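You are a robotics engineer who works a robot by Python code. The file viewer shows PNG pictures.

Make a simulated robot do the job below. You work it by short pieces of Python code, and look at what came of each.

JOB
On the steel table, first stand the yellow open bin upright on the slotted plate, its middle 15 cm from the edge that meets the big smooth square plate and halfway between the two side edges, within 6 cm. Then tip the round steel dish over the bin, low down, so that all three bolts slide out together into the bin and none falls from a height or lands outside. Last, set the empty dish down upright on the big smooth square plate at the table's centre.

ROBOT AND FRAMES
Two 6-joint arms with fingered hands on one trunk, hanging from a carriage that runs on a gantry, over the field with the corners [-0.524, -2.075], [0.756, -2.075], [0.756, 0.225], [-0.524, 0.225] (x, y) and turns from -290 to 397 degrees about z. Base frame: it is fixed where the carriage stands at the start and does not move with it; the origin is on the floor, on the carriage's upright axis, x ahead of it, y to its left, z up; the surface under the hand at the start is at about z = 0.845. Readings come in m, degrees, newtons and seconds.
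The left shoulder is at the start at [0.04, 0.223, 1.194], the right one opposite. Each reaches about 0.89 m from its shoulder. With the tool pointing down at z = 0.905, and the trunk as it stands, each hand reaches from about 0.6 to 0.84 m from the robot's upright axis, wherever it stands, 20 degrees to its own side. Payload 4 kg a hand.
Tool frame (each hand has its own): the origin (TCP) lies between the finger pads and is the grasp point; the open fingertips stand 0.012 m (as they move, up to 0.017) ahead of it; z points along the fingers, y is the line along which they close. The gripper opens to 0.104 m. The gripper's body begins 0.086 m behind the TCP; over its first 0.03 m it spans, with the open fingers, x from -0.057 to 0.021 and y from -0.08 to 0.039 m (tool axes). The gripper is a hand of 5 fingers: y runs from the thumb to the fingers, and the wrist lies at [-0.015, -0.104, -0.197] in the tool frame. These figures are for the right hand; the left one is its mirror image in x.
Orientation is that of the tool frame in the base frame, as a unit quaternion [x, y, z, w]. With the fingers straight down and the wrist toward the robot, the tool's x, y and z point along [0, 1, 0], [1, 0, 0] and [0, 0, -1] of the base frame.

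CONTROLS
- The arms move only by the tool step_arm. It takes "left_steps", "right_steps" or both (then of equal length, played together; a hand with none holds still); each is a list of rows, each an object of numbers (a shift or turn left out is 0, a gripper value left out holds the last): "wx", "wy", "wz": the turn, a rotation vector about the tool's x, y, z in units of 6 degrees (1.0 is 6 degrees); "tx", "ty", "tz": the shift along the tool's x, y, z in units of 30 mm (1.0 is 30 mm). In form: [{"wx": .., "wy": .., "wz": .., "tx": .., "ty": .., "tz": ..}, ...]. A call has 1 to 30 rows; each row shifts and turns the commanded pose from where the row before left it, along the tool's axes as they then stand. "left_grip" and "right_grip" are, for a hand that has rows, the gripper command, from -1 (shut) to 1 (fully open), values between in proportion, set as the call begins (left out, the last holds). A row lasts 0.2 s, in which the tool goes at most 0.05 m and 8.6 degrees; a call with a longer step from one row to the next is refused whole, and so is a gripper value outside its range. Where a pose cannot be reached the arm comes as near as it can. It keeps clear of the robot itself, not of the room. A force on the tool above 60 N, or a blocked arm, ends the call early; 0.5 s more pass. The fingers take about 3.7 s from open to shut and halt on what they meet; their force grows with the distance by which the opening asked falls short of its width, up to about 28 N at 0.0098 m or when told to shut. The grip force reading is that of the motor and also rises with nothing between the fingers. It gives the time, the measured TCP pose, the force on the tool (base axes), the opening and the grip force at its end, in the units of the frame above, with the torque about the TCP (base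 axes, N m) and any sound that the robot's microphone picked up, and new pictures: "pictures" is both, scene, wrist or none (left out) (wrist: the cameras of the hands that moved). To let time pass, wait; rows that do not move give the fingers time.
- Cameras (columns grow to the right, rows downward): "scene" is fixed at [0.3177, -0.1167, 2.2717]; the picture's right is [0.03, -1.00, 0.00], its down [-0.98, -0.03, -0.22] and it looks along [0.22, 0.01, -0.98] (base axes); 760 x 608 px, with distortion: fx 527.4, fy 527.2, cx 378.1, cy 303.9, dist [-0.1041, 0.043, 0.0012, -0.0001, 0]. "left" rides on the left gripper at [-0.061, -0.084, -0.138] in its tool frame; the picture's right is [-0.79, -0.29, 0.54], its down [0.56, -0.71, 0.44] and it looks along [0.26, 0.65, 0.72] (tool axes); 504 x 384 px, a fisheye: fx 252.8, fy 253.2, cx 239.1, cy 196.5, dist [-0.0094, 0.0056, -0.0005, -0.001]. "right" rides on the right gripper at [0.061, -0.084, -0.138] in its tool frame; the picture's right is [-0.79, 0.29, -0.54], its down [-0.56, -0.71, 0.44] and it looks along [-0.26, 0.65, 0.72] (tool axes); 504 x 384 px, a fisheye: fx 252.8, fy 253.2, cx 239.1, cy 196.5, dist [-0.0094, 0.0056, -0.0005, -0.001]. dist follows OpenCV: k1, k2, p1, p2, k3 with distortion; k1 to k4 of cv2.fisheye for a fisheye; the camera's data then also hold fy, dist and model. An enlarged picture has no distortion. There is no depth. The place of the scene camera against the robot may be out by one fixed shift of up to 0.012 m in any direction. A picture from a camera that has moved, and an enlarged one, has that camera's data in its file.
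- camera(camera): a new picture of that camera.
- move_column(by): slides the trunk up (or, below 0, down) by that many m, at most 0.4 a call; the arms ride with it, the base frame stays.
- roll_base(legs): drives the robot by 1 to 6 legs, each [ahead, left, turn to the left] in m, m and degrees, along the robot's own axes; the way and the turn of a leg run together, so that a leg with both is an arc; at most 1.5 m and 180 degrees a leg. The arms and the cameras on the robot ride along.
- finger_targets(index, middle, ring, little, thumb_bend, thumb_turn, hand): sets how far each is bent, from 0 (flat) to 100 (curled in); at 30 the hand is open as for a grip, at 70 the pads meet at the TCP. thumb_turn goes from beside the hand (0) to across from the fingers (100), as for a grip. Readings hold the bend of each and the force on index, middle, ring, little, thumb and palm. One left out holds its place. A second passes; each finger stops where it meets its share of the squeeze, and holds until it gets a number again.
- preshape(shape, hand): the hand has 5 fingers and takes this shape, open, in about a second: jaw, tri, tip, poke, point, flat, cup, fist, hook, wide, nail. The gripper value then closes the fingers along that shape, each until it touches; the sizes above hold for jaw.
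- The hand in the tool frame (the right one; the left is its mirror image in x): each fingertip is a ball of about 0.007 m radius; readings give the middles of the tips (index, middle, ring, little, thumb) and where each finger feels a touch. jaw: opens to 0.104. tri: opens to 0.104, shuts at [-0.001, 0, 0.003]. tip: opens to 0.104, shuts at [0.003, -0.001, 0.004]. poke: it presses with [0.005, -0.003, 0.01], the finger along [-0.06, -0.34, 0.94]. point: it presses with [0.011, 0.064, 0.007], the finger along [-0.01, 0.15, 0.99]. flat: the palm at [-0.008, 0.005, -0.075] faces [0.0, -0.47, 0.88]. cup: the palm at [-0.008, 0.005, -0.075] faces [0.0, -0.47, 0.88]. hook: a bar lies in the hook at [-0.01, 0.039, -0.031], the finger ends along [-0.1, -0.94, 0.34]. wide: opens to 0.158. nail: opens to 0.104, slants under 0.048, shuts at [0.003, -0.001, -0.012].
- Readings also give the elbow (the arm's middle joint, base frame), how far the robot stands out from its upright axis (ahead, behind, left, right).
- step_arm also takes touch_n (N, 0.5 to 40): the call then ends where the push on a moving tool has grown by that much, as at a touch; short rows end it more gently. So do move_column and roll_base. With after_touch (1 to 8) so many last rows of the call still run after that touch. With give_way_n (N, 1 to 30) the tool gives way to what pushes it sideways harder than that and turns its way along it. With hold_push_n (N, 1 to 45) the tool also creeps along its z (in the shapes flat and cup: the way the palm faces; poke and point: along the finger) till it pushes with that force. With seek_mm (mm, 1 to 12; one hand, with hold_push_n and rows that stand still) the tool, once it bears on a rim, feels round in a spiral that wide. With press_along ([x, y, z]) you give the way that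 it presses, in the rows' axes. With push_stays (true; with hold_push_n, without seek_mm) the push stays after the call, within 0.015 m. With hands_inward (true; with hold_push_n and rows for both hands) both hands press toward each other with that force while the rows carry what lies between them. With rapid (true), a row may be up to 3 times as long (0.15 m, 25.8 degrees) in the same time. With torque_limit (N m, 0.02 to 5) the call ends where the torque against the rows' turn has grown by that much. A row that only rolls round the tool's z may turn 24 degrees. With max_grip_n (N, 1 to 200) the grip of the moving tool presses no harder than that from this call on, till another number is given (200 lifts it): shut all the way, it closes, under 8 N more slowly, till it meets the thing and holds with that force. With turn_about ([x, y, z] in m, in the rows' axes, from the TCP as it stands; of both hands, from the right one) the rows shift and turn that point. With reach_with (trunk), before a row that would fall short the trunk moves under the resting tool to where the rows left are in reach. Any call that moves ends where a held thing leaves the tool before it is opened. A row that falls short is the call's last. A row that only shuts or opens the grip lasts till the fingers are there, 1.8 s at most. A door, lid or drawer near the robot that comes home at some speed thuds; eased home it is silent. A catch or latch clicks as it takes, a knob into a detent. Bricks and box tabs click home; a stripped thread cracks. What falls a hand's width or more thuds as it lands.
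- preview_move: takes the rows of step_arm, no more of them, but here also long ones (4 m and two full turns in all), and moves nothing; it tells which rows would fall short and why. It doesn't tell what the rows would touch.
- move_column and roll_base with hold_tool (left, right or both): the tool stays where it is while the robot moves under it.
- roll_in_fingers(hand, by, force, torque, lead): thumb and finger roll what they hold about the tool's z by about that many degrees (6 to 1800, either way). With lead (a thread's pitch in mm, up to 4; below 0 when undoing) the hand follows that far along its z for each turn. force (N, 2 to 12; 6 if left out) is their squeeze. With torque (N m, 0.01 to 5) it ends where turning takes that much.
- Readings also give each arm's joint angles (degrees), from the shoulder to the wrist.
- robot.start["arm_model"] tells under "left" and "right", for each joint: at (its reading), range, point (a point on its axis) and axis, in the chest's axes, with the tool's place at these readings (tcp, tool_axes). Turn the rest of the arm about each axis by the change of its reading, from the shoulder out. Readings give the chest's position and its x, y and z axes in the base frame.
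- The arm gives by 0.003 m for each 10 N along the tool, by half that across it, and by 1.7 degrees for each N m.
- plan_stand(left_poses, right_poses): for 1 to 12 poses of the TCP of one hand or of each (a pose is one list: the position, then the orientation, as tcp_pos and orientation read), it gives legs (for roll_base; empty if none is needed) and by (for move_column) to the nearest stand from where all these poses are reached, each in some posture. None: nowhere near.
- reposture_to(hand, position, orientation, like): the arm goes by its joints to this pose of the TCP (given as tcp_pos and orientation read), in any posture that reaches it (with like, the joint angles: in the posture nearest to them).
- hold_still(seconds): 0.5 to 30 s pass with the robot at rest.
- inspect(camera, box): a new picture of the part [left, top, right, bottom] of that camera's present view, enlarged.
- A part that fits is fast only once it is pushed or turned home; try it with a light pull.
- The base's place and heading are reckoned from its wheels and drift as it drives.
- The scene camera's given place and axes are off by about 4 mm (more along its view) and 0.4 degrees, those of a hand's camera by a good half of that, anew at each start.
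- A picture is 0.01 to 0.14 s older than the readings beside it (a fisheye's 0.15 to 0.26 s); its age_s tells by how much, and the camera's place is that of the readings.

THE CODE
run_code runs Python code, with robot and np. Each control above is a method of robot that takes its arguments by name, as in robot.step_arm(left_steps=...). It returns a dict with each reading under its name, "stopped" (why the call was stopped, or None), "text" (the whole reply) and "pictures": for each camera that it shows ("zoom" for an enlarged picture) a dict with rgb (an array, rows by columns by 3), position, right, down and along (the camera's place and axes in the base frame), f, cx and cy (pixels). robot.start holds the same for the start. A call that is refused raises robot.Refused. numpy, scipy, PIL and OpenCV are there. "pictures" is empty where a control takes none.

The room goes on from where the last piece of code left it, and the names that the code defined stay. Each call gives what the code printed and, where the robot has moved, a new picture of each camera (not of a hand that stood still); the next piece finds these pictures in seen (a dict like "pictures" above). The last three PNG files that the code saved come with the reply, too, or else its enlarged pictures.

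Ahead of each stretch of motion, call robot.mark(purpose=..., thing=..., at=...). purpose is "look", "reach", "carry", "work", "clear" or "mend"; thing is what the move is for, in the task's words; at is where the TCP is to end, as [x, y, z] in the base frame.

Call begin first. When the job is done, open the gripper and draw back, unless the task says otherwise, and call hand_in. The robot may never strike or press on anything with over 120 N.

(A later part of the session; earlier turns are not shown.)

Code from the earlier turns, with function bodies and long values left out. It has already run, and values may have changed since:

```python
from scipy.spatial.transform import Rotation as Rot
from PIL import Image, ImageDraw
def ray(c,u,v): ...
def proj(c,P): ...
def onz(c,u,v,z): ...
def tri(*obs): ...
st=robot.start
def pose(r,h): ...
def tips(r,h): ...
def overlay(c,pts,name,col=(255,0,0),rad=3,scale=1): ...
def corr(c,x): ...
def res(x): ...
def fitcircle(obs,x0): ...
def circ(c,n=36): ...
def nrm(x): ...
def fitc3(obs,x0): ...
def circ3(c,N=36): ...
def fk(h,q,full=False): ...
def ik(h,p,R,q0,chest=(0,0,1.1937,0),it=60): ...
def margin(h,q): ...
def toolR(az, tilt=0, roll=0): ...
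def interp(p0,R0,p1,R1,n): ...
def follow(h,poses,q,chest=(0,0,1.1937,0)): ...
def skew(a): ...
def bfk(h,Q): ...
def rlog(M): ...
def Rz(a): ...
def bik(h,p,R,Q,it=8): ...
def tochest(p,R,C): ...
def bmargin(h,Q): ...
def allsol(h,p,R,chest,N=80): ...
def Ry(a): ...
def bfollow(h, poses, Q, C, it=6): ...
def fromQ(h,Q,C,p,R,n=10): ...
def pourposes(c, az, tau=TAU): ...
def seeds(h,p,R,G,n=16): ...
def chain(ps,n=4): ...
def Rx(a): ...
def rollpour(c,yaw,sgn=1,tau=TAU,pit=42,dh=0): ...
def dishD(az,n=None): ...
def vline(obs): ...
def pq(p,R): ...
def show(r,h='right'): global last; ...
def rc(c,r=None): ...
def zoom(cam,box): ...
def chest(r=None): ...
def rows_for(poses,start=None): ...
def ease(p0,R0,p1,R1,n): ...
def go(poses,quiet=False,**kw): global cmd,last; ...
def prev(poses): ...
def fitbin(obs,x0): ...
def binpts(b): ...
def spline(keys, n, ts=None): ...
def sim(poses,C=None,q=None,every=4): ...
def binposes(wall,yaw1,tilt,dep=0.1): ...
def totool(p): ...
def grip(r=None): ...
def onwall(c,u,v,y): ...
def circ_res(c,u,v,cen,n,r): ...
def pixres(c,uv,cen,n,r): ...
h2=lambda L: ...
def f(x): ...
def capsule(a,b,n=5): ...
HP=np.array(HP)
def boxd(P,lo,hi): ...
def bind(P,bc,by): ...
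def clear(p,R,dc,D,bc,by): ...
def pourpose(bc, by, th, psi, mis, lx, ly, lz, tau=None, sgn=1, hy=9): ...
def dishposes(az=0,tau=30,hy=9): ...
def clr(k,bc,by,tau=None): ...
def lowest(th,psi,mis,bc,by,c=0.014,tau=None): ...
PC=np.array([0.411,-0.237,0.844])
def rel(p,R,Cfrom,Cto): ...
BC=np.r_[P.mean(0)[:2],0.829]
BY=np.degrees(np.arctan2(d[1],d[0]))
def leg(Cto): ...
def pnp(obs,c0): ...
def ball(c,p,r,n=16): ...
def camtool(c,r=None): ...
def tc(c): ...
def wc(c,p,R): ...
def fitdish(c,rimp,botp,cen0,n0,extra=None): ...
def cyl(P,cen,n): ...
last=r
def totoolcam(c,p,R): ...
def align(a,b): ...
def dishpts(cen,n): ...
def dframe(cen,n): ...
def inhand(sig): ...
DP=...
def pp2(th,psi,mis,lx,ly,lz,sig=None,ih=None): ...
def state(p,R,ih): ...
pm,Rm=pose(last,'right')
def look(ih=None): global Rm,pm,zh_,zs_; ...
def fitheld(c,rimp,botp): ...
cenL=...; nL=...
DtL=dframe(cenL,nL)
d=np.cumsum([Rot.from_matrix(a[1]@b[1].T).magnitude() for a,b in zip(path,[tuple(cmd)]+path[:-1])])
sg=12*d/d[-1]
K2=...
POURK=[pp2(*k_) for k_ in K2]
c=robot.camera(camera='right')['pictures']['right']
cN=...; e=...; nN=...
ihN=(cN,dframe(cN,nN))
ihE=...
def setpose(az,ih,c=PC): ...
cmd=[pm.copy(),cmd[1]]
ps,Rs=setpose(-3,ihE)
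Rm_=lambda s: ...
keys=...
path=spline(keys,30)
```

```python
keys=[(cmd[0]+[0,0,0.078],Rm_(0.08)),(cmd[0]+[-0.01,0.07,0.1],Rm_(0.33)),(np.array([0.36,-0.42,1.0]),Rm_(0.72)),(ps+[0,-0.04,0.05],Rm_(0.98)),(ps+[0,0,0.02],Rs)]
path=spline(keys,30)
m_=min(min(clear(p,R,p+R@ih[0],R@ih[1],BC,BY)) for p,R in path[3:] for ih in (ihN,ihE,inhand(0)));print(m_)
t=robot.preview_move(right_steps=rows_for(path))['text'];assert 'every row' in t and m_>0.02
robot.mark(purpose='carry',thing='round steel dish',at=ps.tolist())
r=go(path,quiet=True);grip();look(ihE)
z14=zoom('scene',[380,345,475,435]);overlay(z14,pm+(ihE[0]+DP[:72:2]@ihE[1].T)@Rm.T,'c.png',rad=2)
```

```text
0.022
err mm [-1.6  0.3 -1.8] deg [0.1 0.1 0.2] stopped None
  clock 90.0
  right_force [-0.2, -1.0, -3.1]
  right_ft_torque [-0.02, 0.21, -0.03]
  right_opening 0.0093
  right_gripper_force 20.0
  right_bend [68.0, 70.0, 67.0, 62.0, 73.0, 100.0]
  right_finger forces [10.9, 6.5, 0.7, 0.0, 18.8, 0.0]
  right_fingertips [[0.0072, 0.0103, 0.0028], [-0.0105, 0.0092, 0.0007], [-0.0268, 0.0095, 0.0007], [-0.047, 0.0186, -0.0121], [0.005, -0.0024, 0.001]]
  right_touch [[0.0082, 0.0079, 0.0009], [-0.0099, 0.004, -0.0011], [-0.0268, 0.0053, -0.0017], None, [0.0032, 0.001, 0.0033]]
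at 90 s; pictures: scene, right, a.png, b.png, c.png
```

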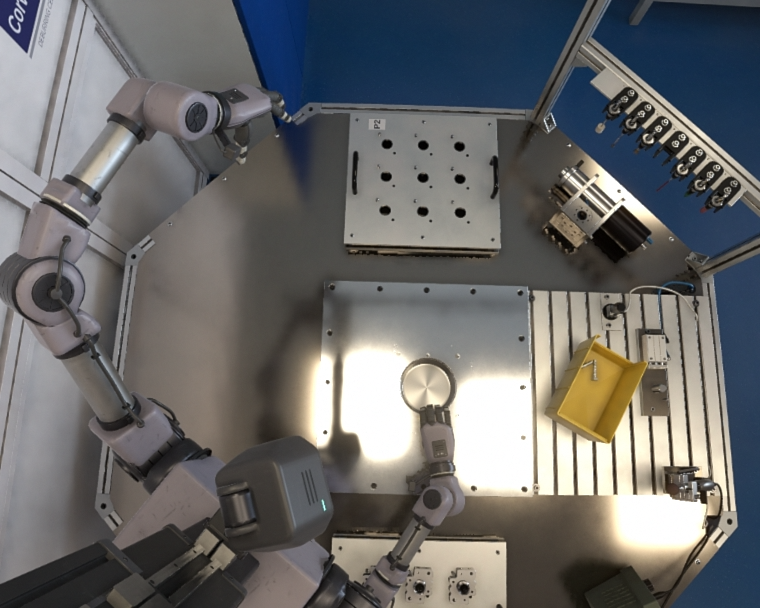

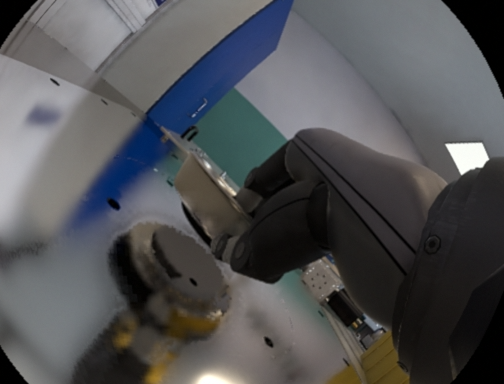

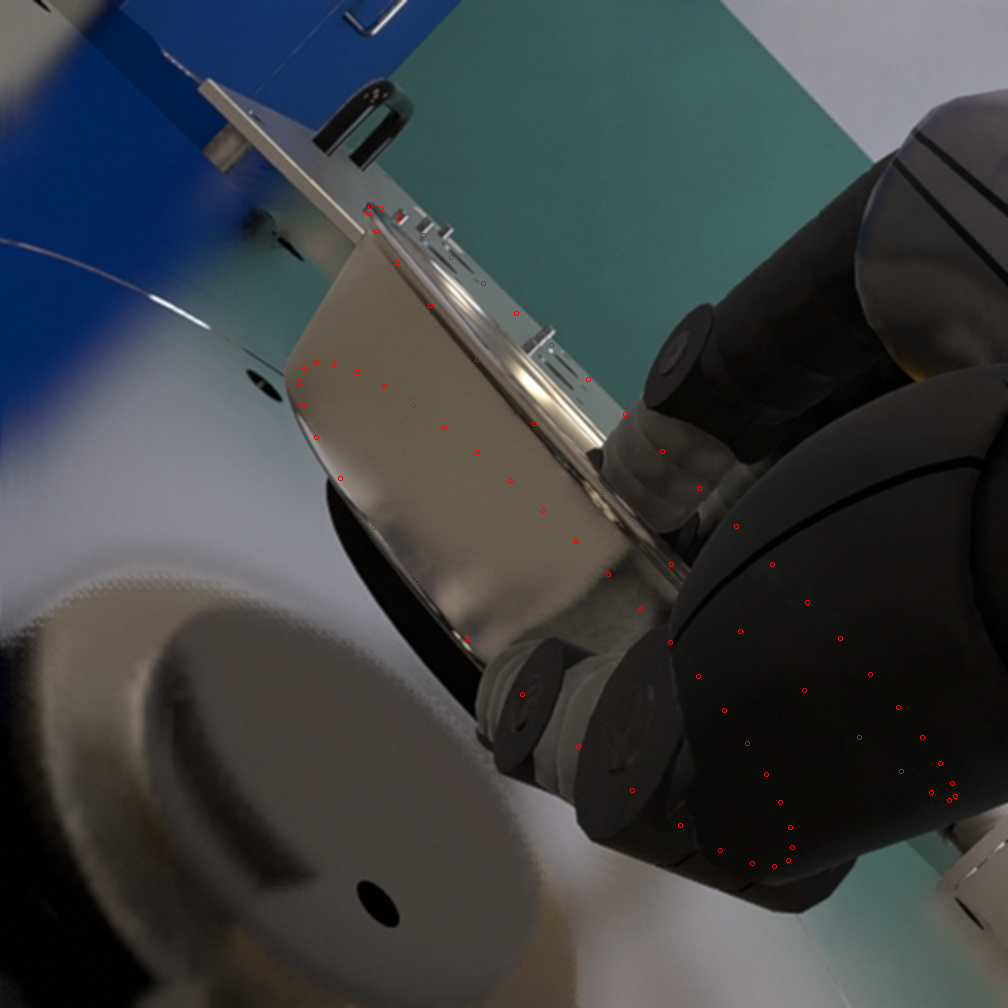

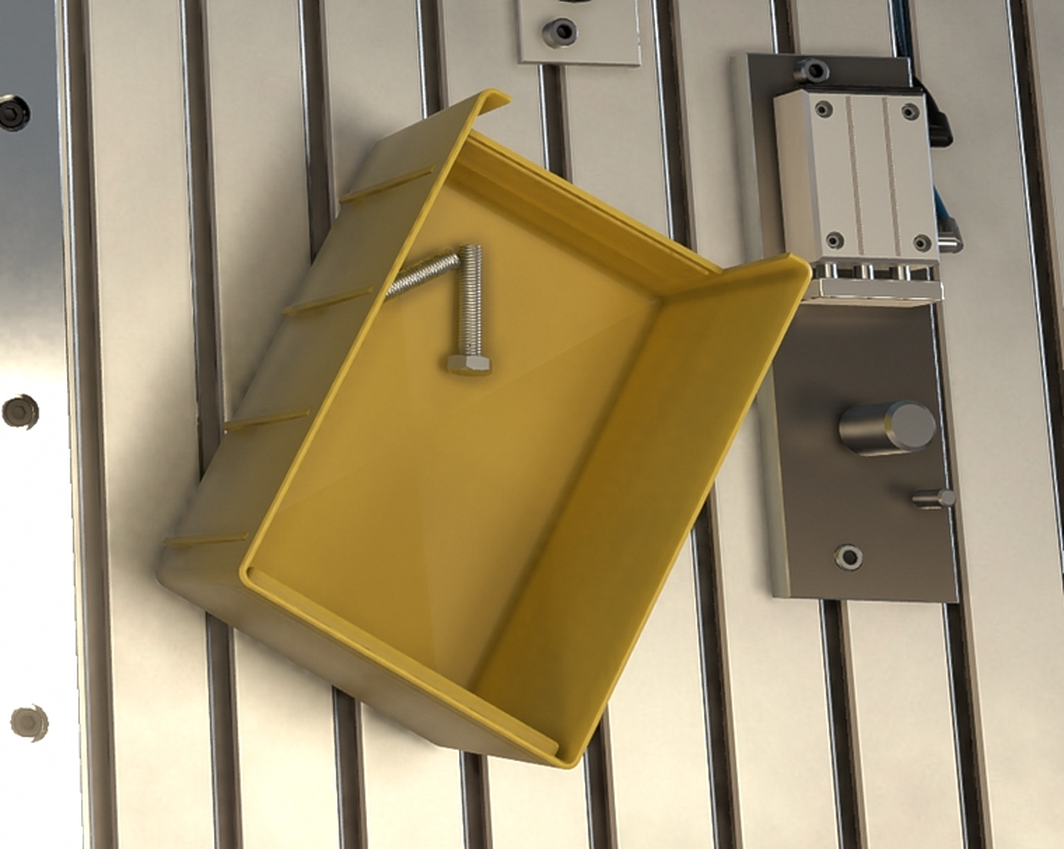

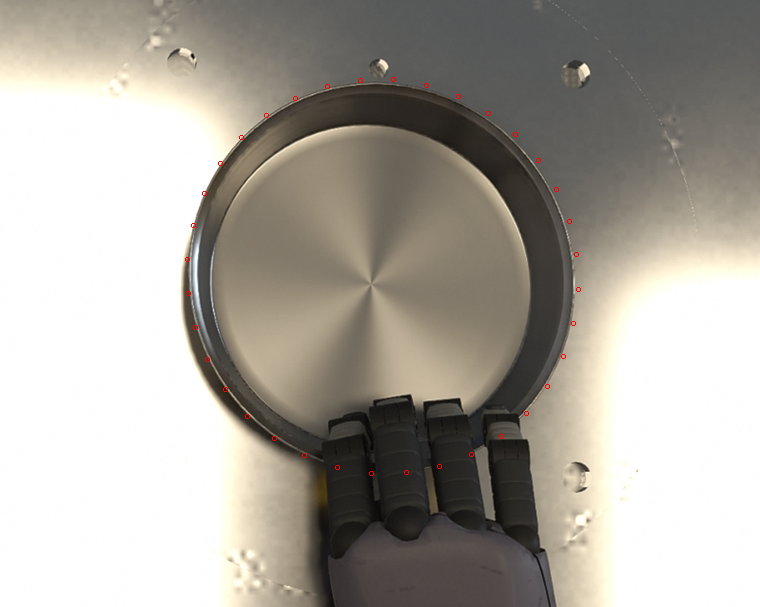

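```python
cE,nE,e=fitheld(tc(zh_),h2([(368,203),(395,250),(450,315),(520,393),(600,482),(680,569),(420,244),(490,314),(570,405)]),h2([(285,380),(305,440),(350,510),(410,583),(475,658)]));print(cE,nE,e,Rm@nE,pm+Rm@cE)
R1=align(Rm@nE,np.array([0,0,1.]))@Rm
ps=PC+[0,0,0.042]-R1@cE;ps[:2]=pm[:2];print(ps)
cmd=[pm.copy(),Rm.copy()]
path=interp(cmd[0],cmd[1],ps+[0,0,0.005],R1,4)+interp(ps+[0,0,0.005],R1,ps+[0,0,-0.005],R1,6)
robot.mark(purpose='carry',thing='round steel dish',at=ps.tolist())
r=go(path,touch_n=3.5,quiet=True);grip();print(r['right_tcp_pos'])
z=zoom('right',[135,135,305,315]);overlay(z,[],'a.png',scale=2)
```

```text
[-0.0117  0.0647  0.0319] [-0.1964  0.6674 -0.7184] 4.1 [ 0.0564 -0.0493  0.9972] [ 0.4104 -0.2334  0.9008]
[ 0.3399 -0.2373  0.8634]
err mm [ 0.8 -0.8  5.3] deg [ 0.1  0.  -0.3] stopped stopped in row 10 (right hand): the force on the tool changed by as much as was asked; the commanded pose now lies on the row's line, as far along as the tool got
  clock 92.6
  right_force [-0.1, -0.2, -1.8]
  right_ft_torque [0.0, 0.19, 0.0]
  right_opening 0.0103
  right_gripper_force 20.6
  right_bend [68.0, 71.0, 67.0, 62.0, 73.0, 100.0]
  right_finger forces [11.1, 7.3, 0.6, 0.0, 19.1, 0.1]
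  right_fingertips [[0.0069, 0.0116, 0.0029], [-0.0105, 0.0092, 0.0007], [-0.0268, 0.0095, 0.0007], [-0.047, 0.0186, -0.0121], [0.0033, -0.0031, 0.001]]
  right_touch [[0.0078, 0.0079, 0.0006], [-0.0101, 0.0052, -0.0013], [-0.0264, 0.0046, -0.0019], None, [0.002, 0.0009, 0.0036]]
 ** stopped in row 10 (right hand) the force on the tool changed by as much as was asked; the commanded pose now lies on the row's line, as far along as the tool got
[0.3407, -0.2381, 0.8637]
at 93 s; pictures: scene, right, a.png
```

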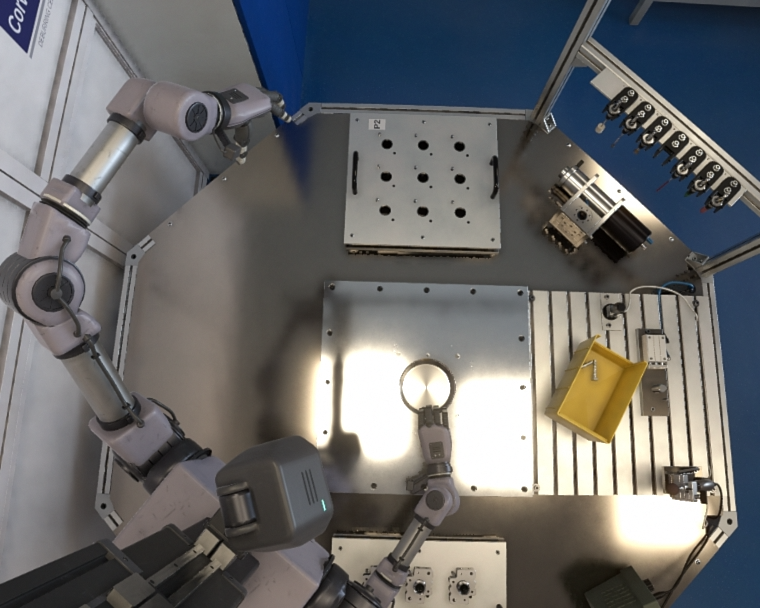

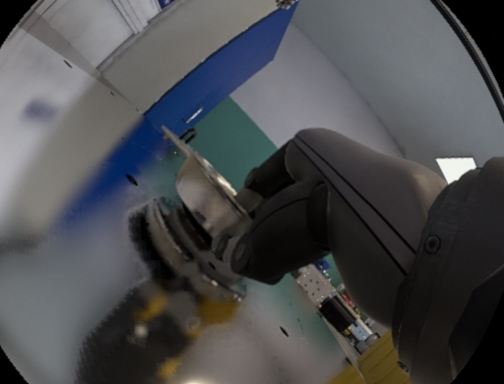

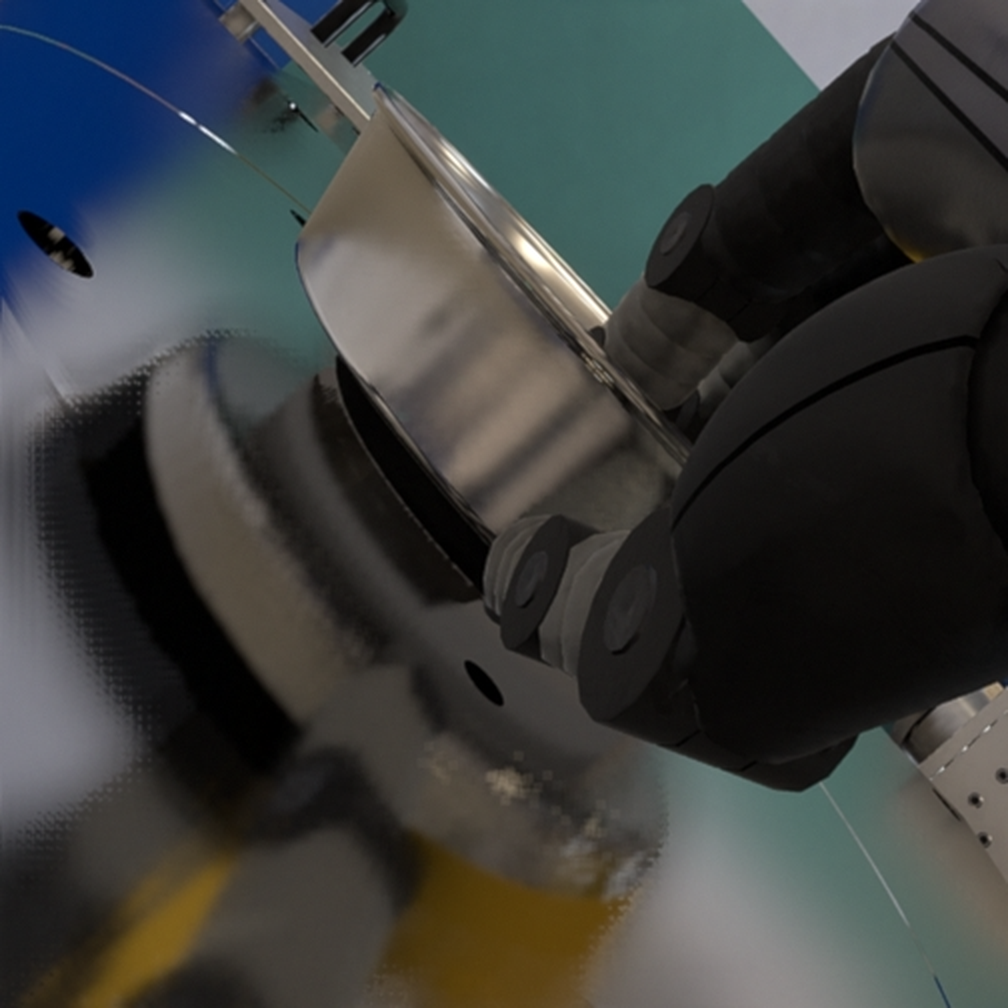

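```python
pend=np.array([0.30,-0.33,1.06])
robot.mark(purpose='clear',thing='round steel dish',at=pend.tolist())
r=robot.finger_targets(hand='right',index=60,middle=60,ring=57,little=52,thumb_bend=67);last=r;grip()
if max(r['right_finger forces'][:4])>0.8 or r['right_finger forces'][4]>3:
    r=robot.hold_still(seconds=0.6);last=r;grip()
assert max(r['right_finger forces'][:4])<0.8
cmd=list(pose(r,'right'))
path=spline([(cmd[0]+[-0.009,0,0.045],cmd[1]),(cmd[0]+[-0.02,-0.02,0.1],toolR(3,38)),(pend,toolR(-15,25))],14)
sim(path);t=robot.preview_move(right_steps=rows_for(path))['text'];assert 'every row' in t,t
r=go(path,quiet=True);grip()
z=zoom('scene',[370,325,490,445]);overlay(z,dishpts(PC+[0,0,0.042],np.array([0,0,1.])),'a.png',rad=2);z15=z
c=robot.camera(camera='right')['pictures']['right'];overlay(c,[],'b.png',scale=2)
c=robot.camera(camera='left')['pictures']['left'];overlay(c,[],'c.png',scale=2)
```

```text
clock 93.8
  right_force [-0.8, -0.5, 3.4]
  right_mean force [-0.61, 0.23, 2.04]
  right_ft_torque [-0.04, 0.0, 0.01]
  right_opening 0.0205
  right_gripper_force 1.7
  right_bend [59.0, 61.0, 56.0, 53.0, 67.0, 100.0]
  right_finger forces [0.0, 0.1, 0.0, 0.0, 2.9, 0.0]
  right_fingertips [[0.0069, 0.0225, 0.0026], [-0.0105, 0.0213, 0.0008], [-0.028, 0.0245, 0.0008], [-0.0492, 0.0312, -0.0124], [-0.0019, -0.0117, 0.0028]]
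  right_touch [None, None, None, None, [0.0009, -0.0151, 0.013]]
maxerr 0.0001 maxstep [ 3.  1.  4.  7.  5. 12.] margin 0.0 low elbow/wrist 1.009 0.943
   [-22.  17. 125.  74. -41. -68.] [-0.1434 -0.0942  1.0174]
   [-20.  20. 136.  49. -45. -26.] [-0.1463 -0.115   1.0208]
   [-12.  23. 143.  30. -63.   0.] [-0.1189 -0.1591  1.0192]
   [ -9.  23. 144.  28. -67.   2.] [-0.1076 -0.1674  1.0179]
err mm [-0.5  0.8 -1.8] deg [-0.   0.1  0.1] stopped None
  clock 97.6
  right_force [-0.6, 0.1, 0.6]
  right_ft_torque [0.03, 0.0, 0.0]
  right_opening 0.0214
  right_gripper_force 0.1
  right_bend [60.0, 60.0, 56.0, 52.0, 67.0, 100.0]
  right_finger forces [0.0, 0.0, 0.0, 0.0, 0.1, 0.0]
  right_fingertips [[0.0067, 0.0196, 0.0047], [-0.0095, 0.0197, 0.0032], [-0.0285, 0.0245, -0.0002], [-0.0492, 0.0312, -0.0124], [-0.0018, -0.0148, 0.0047]]
at 98 s; pictures: scene, right, a.png, b.png, c.png
```

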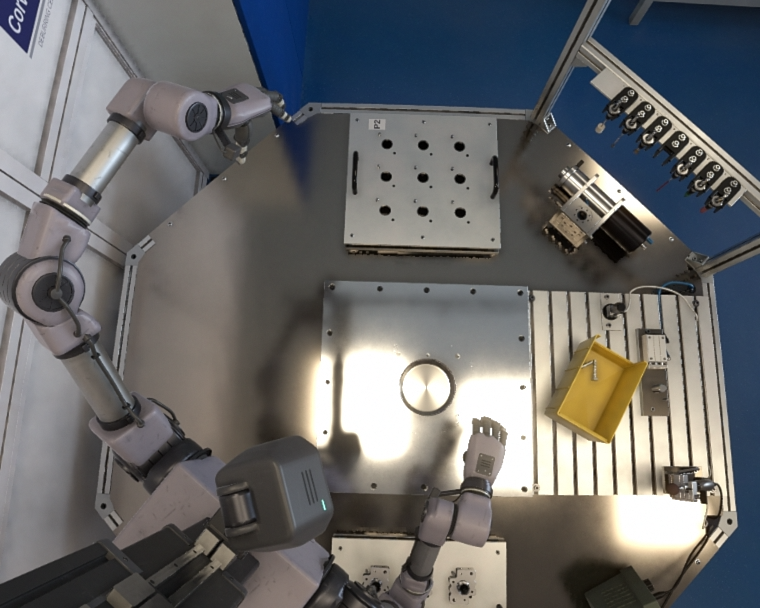

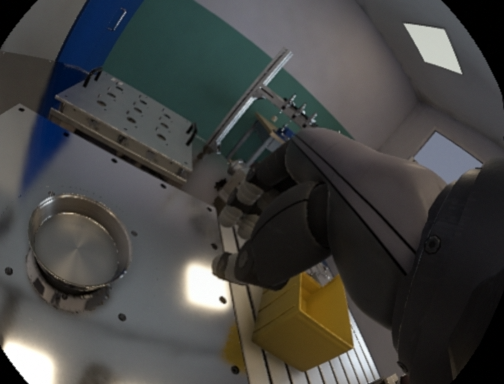

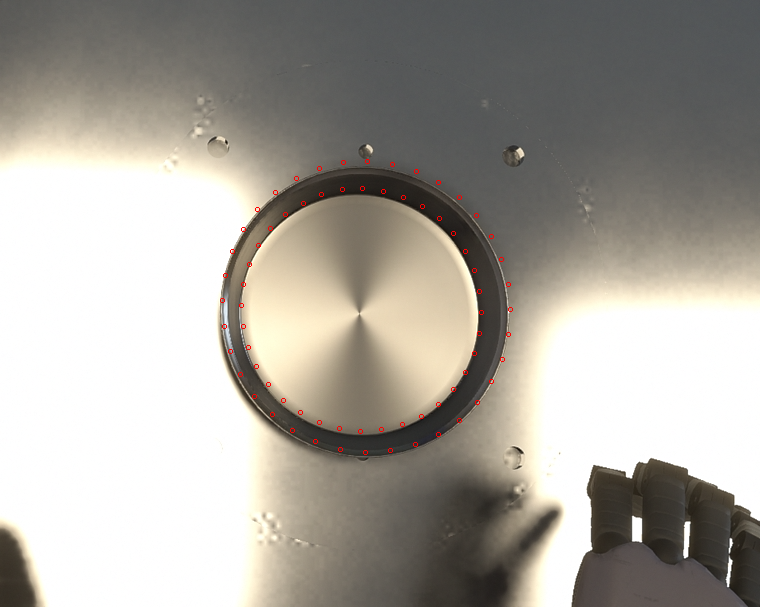

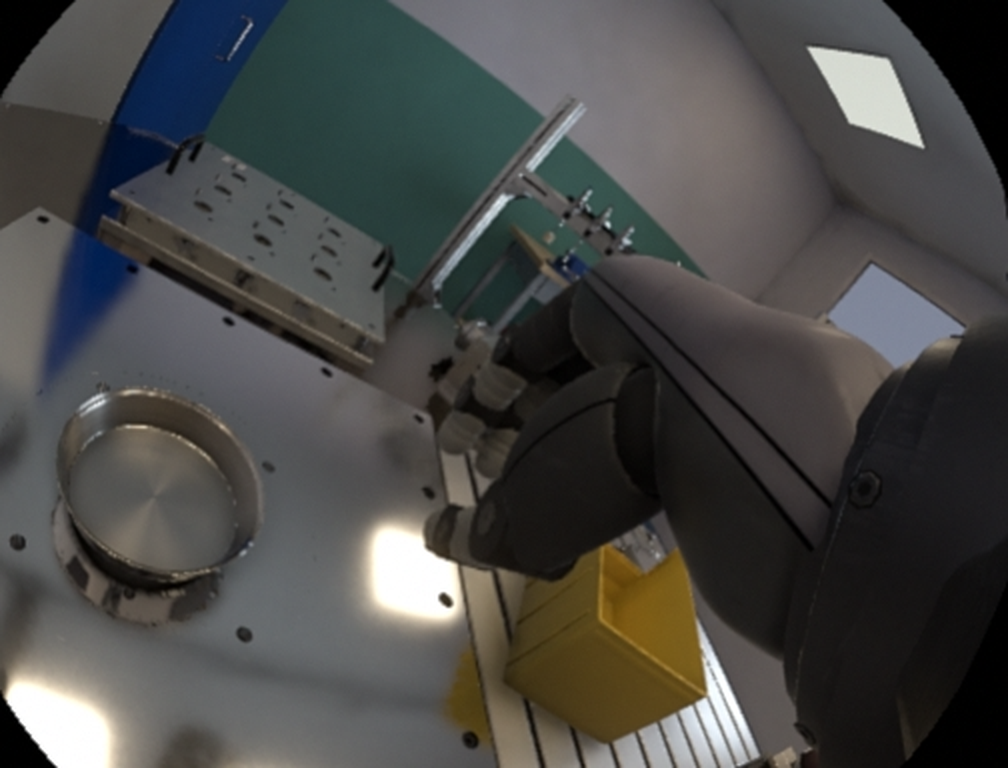

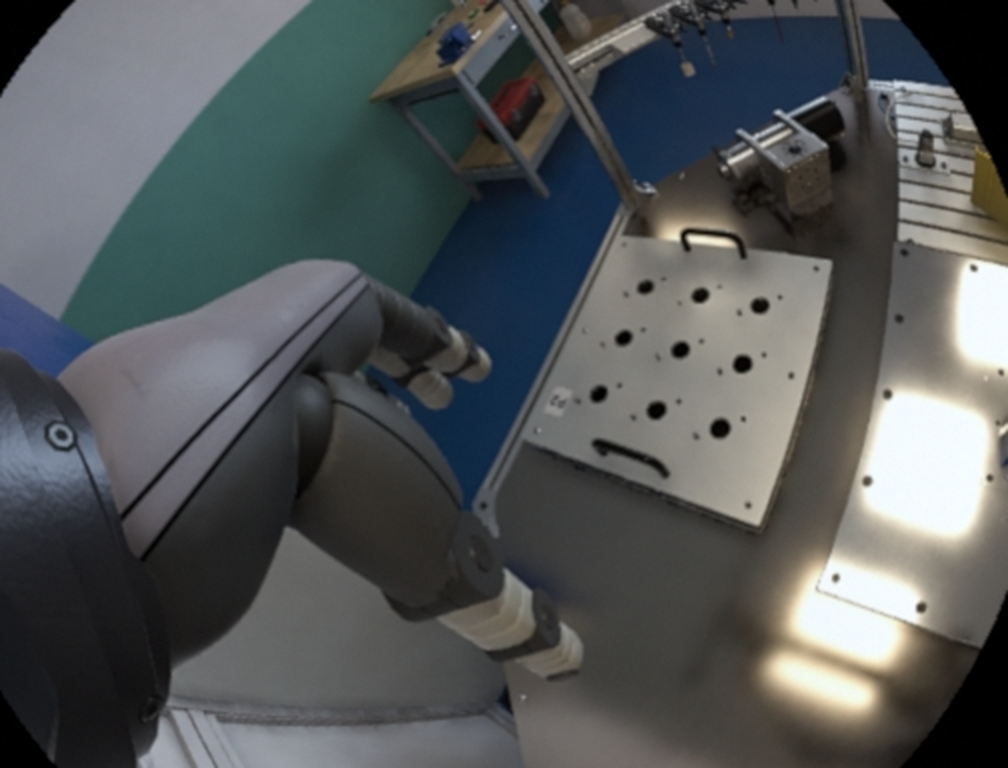

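```python
import glob,os
fs=sorted(glob.glob('*right*.png'));print(fs[-12:])
print(sorted(os.listdir('.'))[-25:])
pe,Re=POURK[-1]
cw_=wc(st['pictures']['right'],pe+[0.0025,-0.0004,0.0013],Re)
for nm,(u,v) in dict(third=(574,181),b2head=(666,298),b1head=(583,350)).items():
    p=onz(cw_,u/2.5,v/2.5,0.843);print(nm,(p-BC)@Rz(BY)[0],proj(zs_,p)*1.4)
print('blind strip edge',(onz(zs_,310/1.4,440/1.4,0.843)-BC)@Rz(BY)[0])
z=zoom('right',[235,255,385,384]);overlay(z,[],'a.png',scale=2)
z=zoom('scene',[510,260,750,530]);overlay(z,[],'b.png',scale=1.5)
```

```text
[]
['.link', '.mark', '.new', '.shown', 'a.png', 'b.png', 'c.png', 'now.json', 'pics', 'printed.txt']
third [-0.0437  0.0539  0.014 ] [[268.6372 458.6411]]
b2head [0.0428 0.0502 0.014 ] [[361.8441 293.1555]]
b1head [ 0.042 -0.001  0.014] [[465.6743 353.6135]]
blind strip edge [-0.0271  0.042   0.014 ]
at 98 s; pictures: a.png, b.png
```

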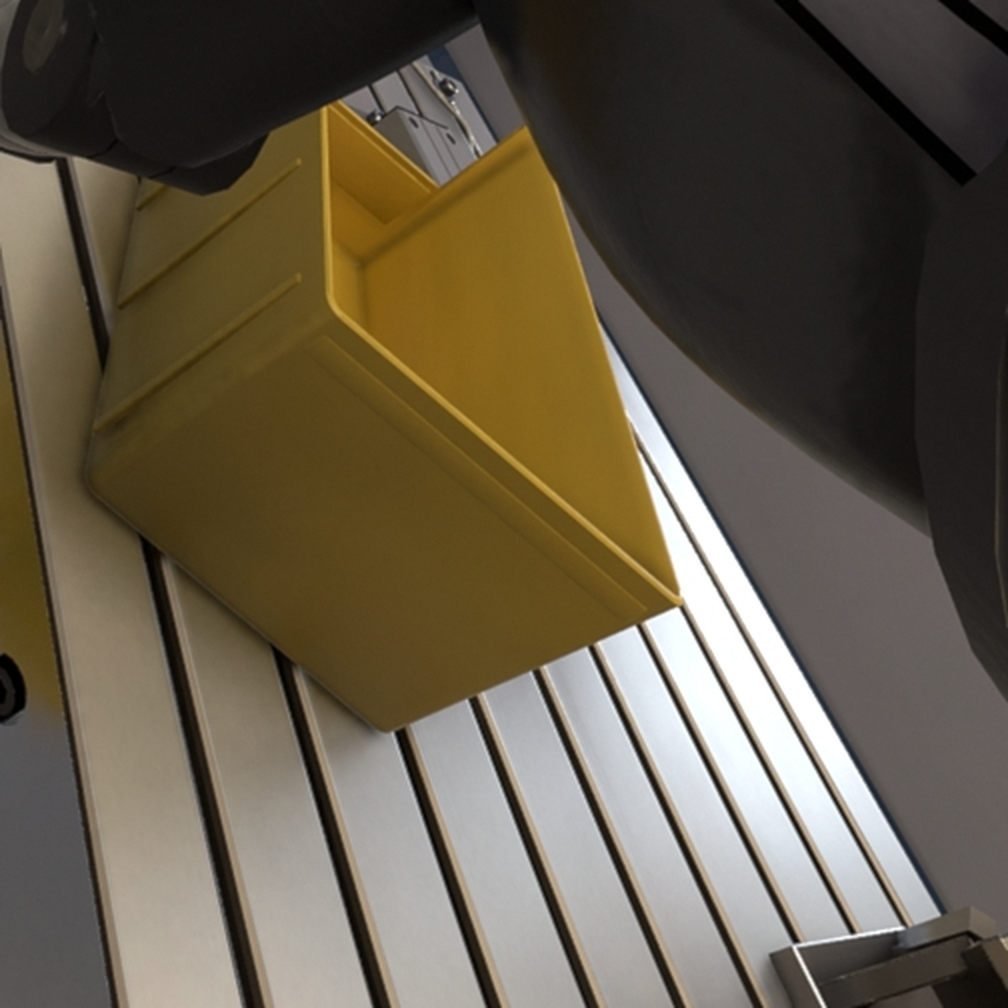

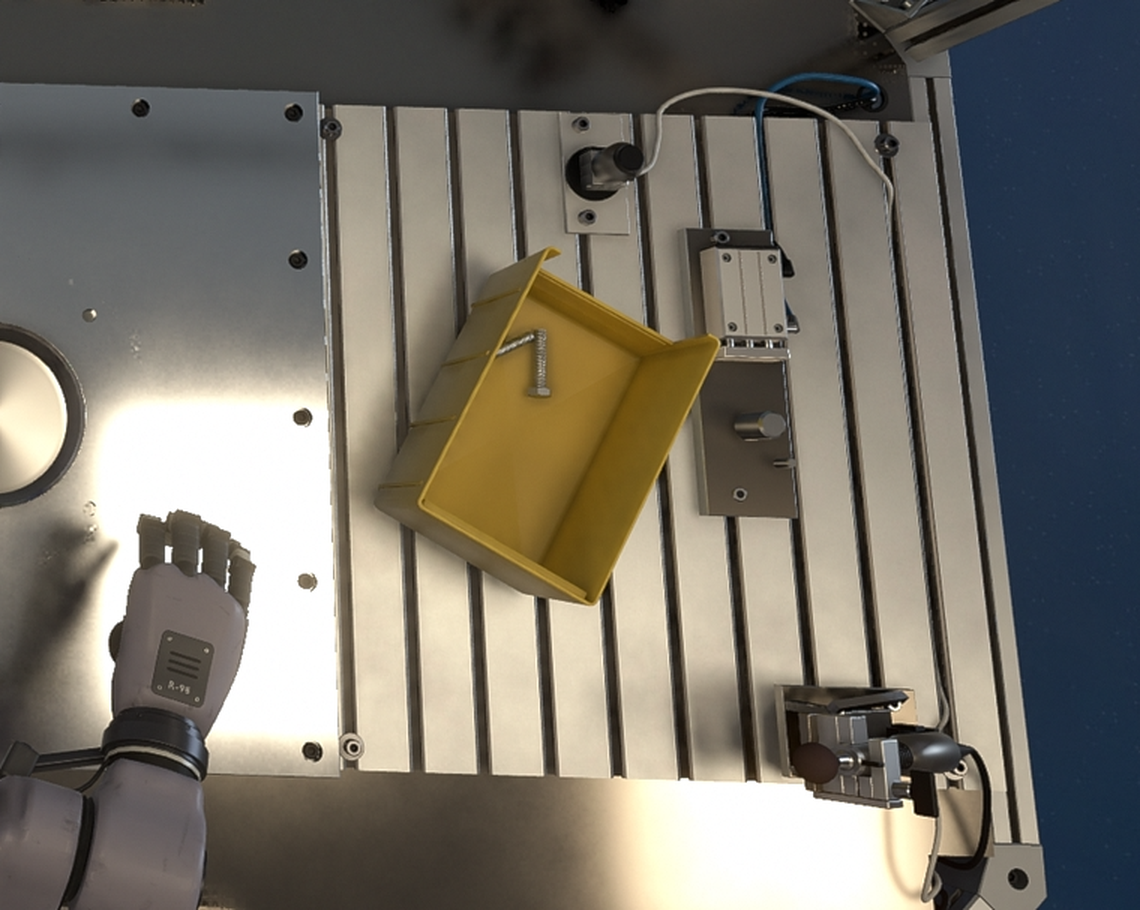

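```python
fs=sorted(glob.glob('pics/*right*.png'));print(fs[-10:])
ims=[Image.open(f).convert('RGB').crop((205,50,285,160)).resize((240,330),Image.BICUBIC) for f in fs[-8:]]
W=Image.new('RGB',(960,660))
for i,im in enumerate(ims):W.paste(im,(240*(i%4),330*(i//4)))
W.save('a.png')
yel=[(np.array(im,float)@[1,0,-1]).mean() for im in ims];f=fs[-8:][int(np.argmax(yel))];print(f)
Image.open(f).convert('RGB').crop((205,50,285,160)).resize((800,1100),Image.BICUBIC).save('b.png')
```

```text
['pics/135_right.png', 'pics/136_right.png', 'pics/138_right.png', 'pics/142_right.png', 'pics/143_right.png', 'pics/145_right.png', 'pics/151_right.png', 'pics/154_right.png', 'pics/159_right.png', 'pics/161_right.png']
pics/145_right.png
at 98 s; pictures: a.png, b.png
```

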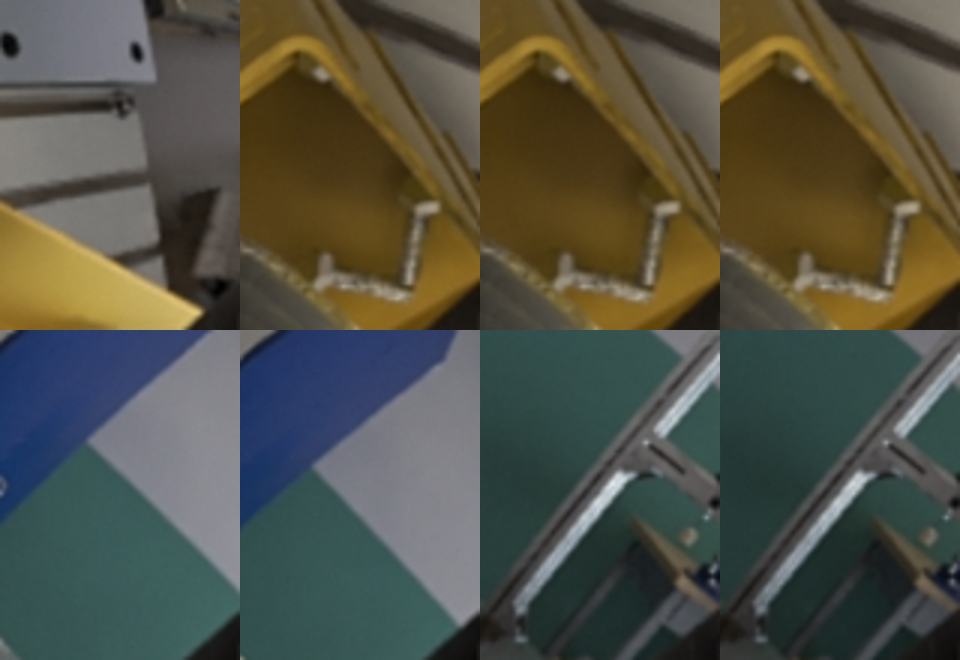

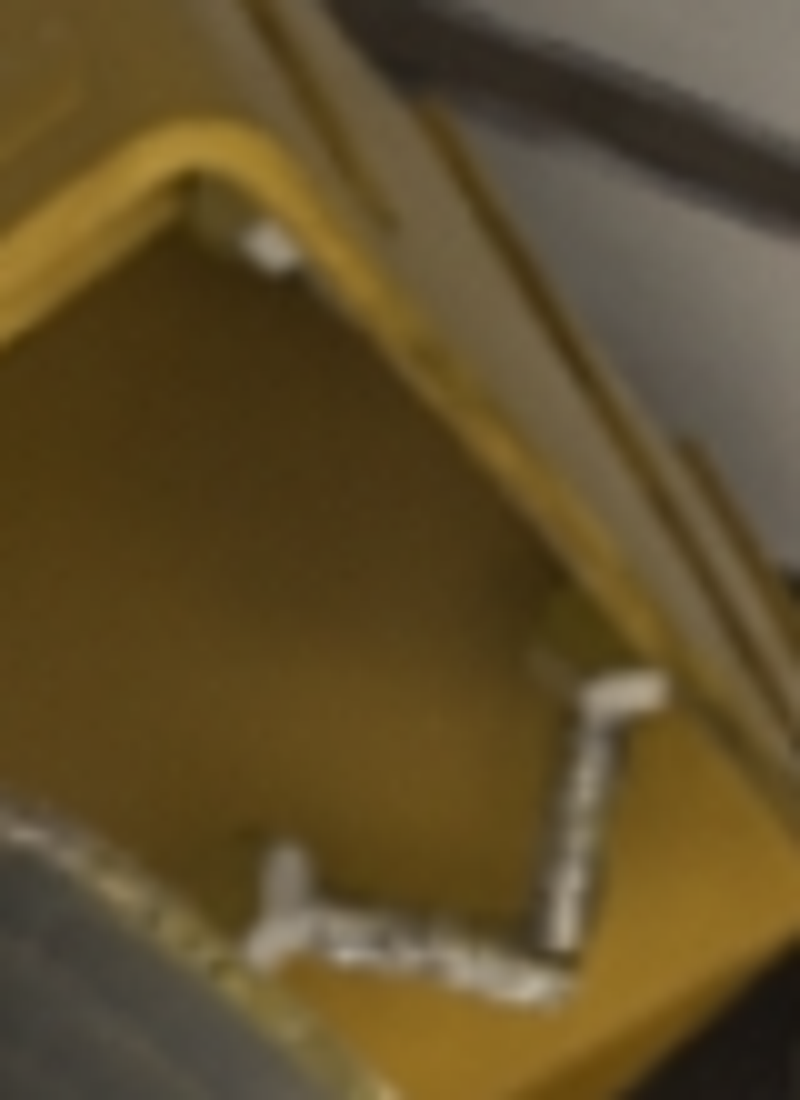

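```python
robot.mark(purpose='clear',thing='round steel dish',at=pend.tolist())
r=go([tuple(cmd)],right_grip=0.4,quiet=True);grip()
```

```text
err mm [-0.5  0.8 -1.8] deg [-0.   0.1  0.1] stopped None
  clock 99.0
  right_force [-0.5, 0.4, -0.6]
  right_mean force [0.16, -0.06, 0.13]
  right_ft_torque [0.01, 0.0, 0.02]
  right_opening 0.0735
  right_gripper_force 0.2
  right_bend [42.0, 42.0, 42.0, 43.0, 42.0, 99.0]
  right_finger forces [0.1, 0.0, 0.0, 0.0, 0.1, 0.0]
  right_fingertips [[0.0093, 0.0437, 0.0041], [-0.01, 0.0429, 0.0042], [-0.0296, 0.0438, 0.0002], [-0.0518, 0.0429, -0.0124], [0.0005, -0.0443, 0.0033]]
at 99 s; pictures: scene, right
```

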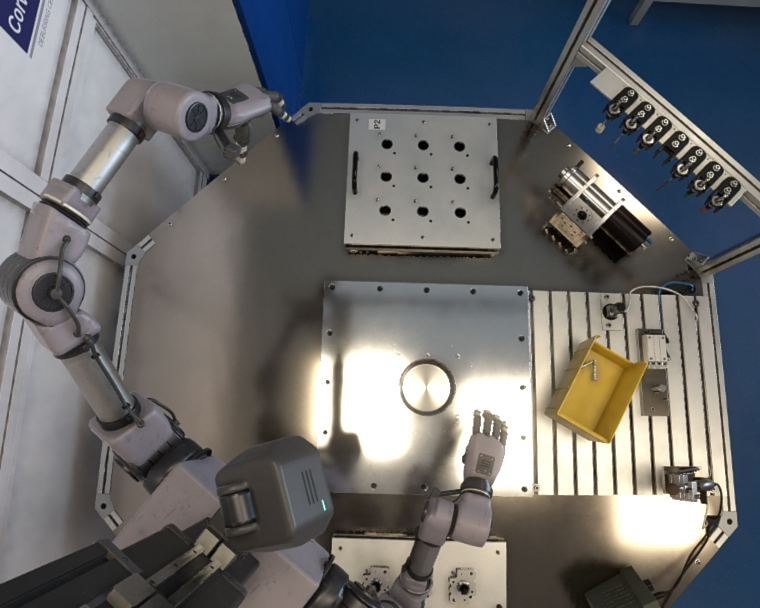

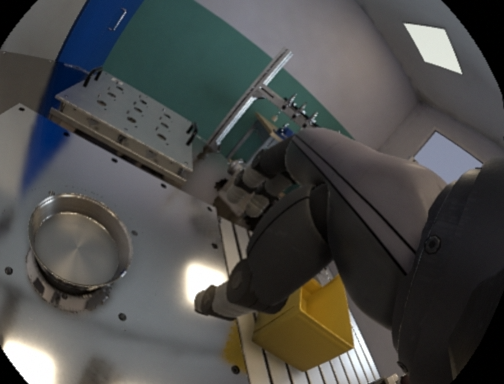

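Request:
hand_in()

```text
Handed in.
```

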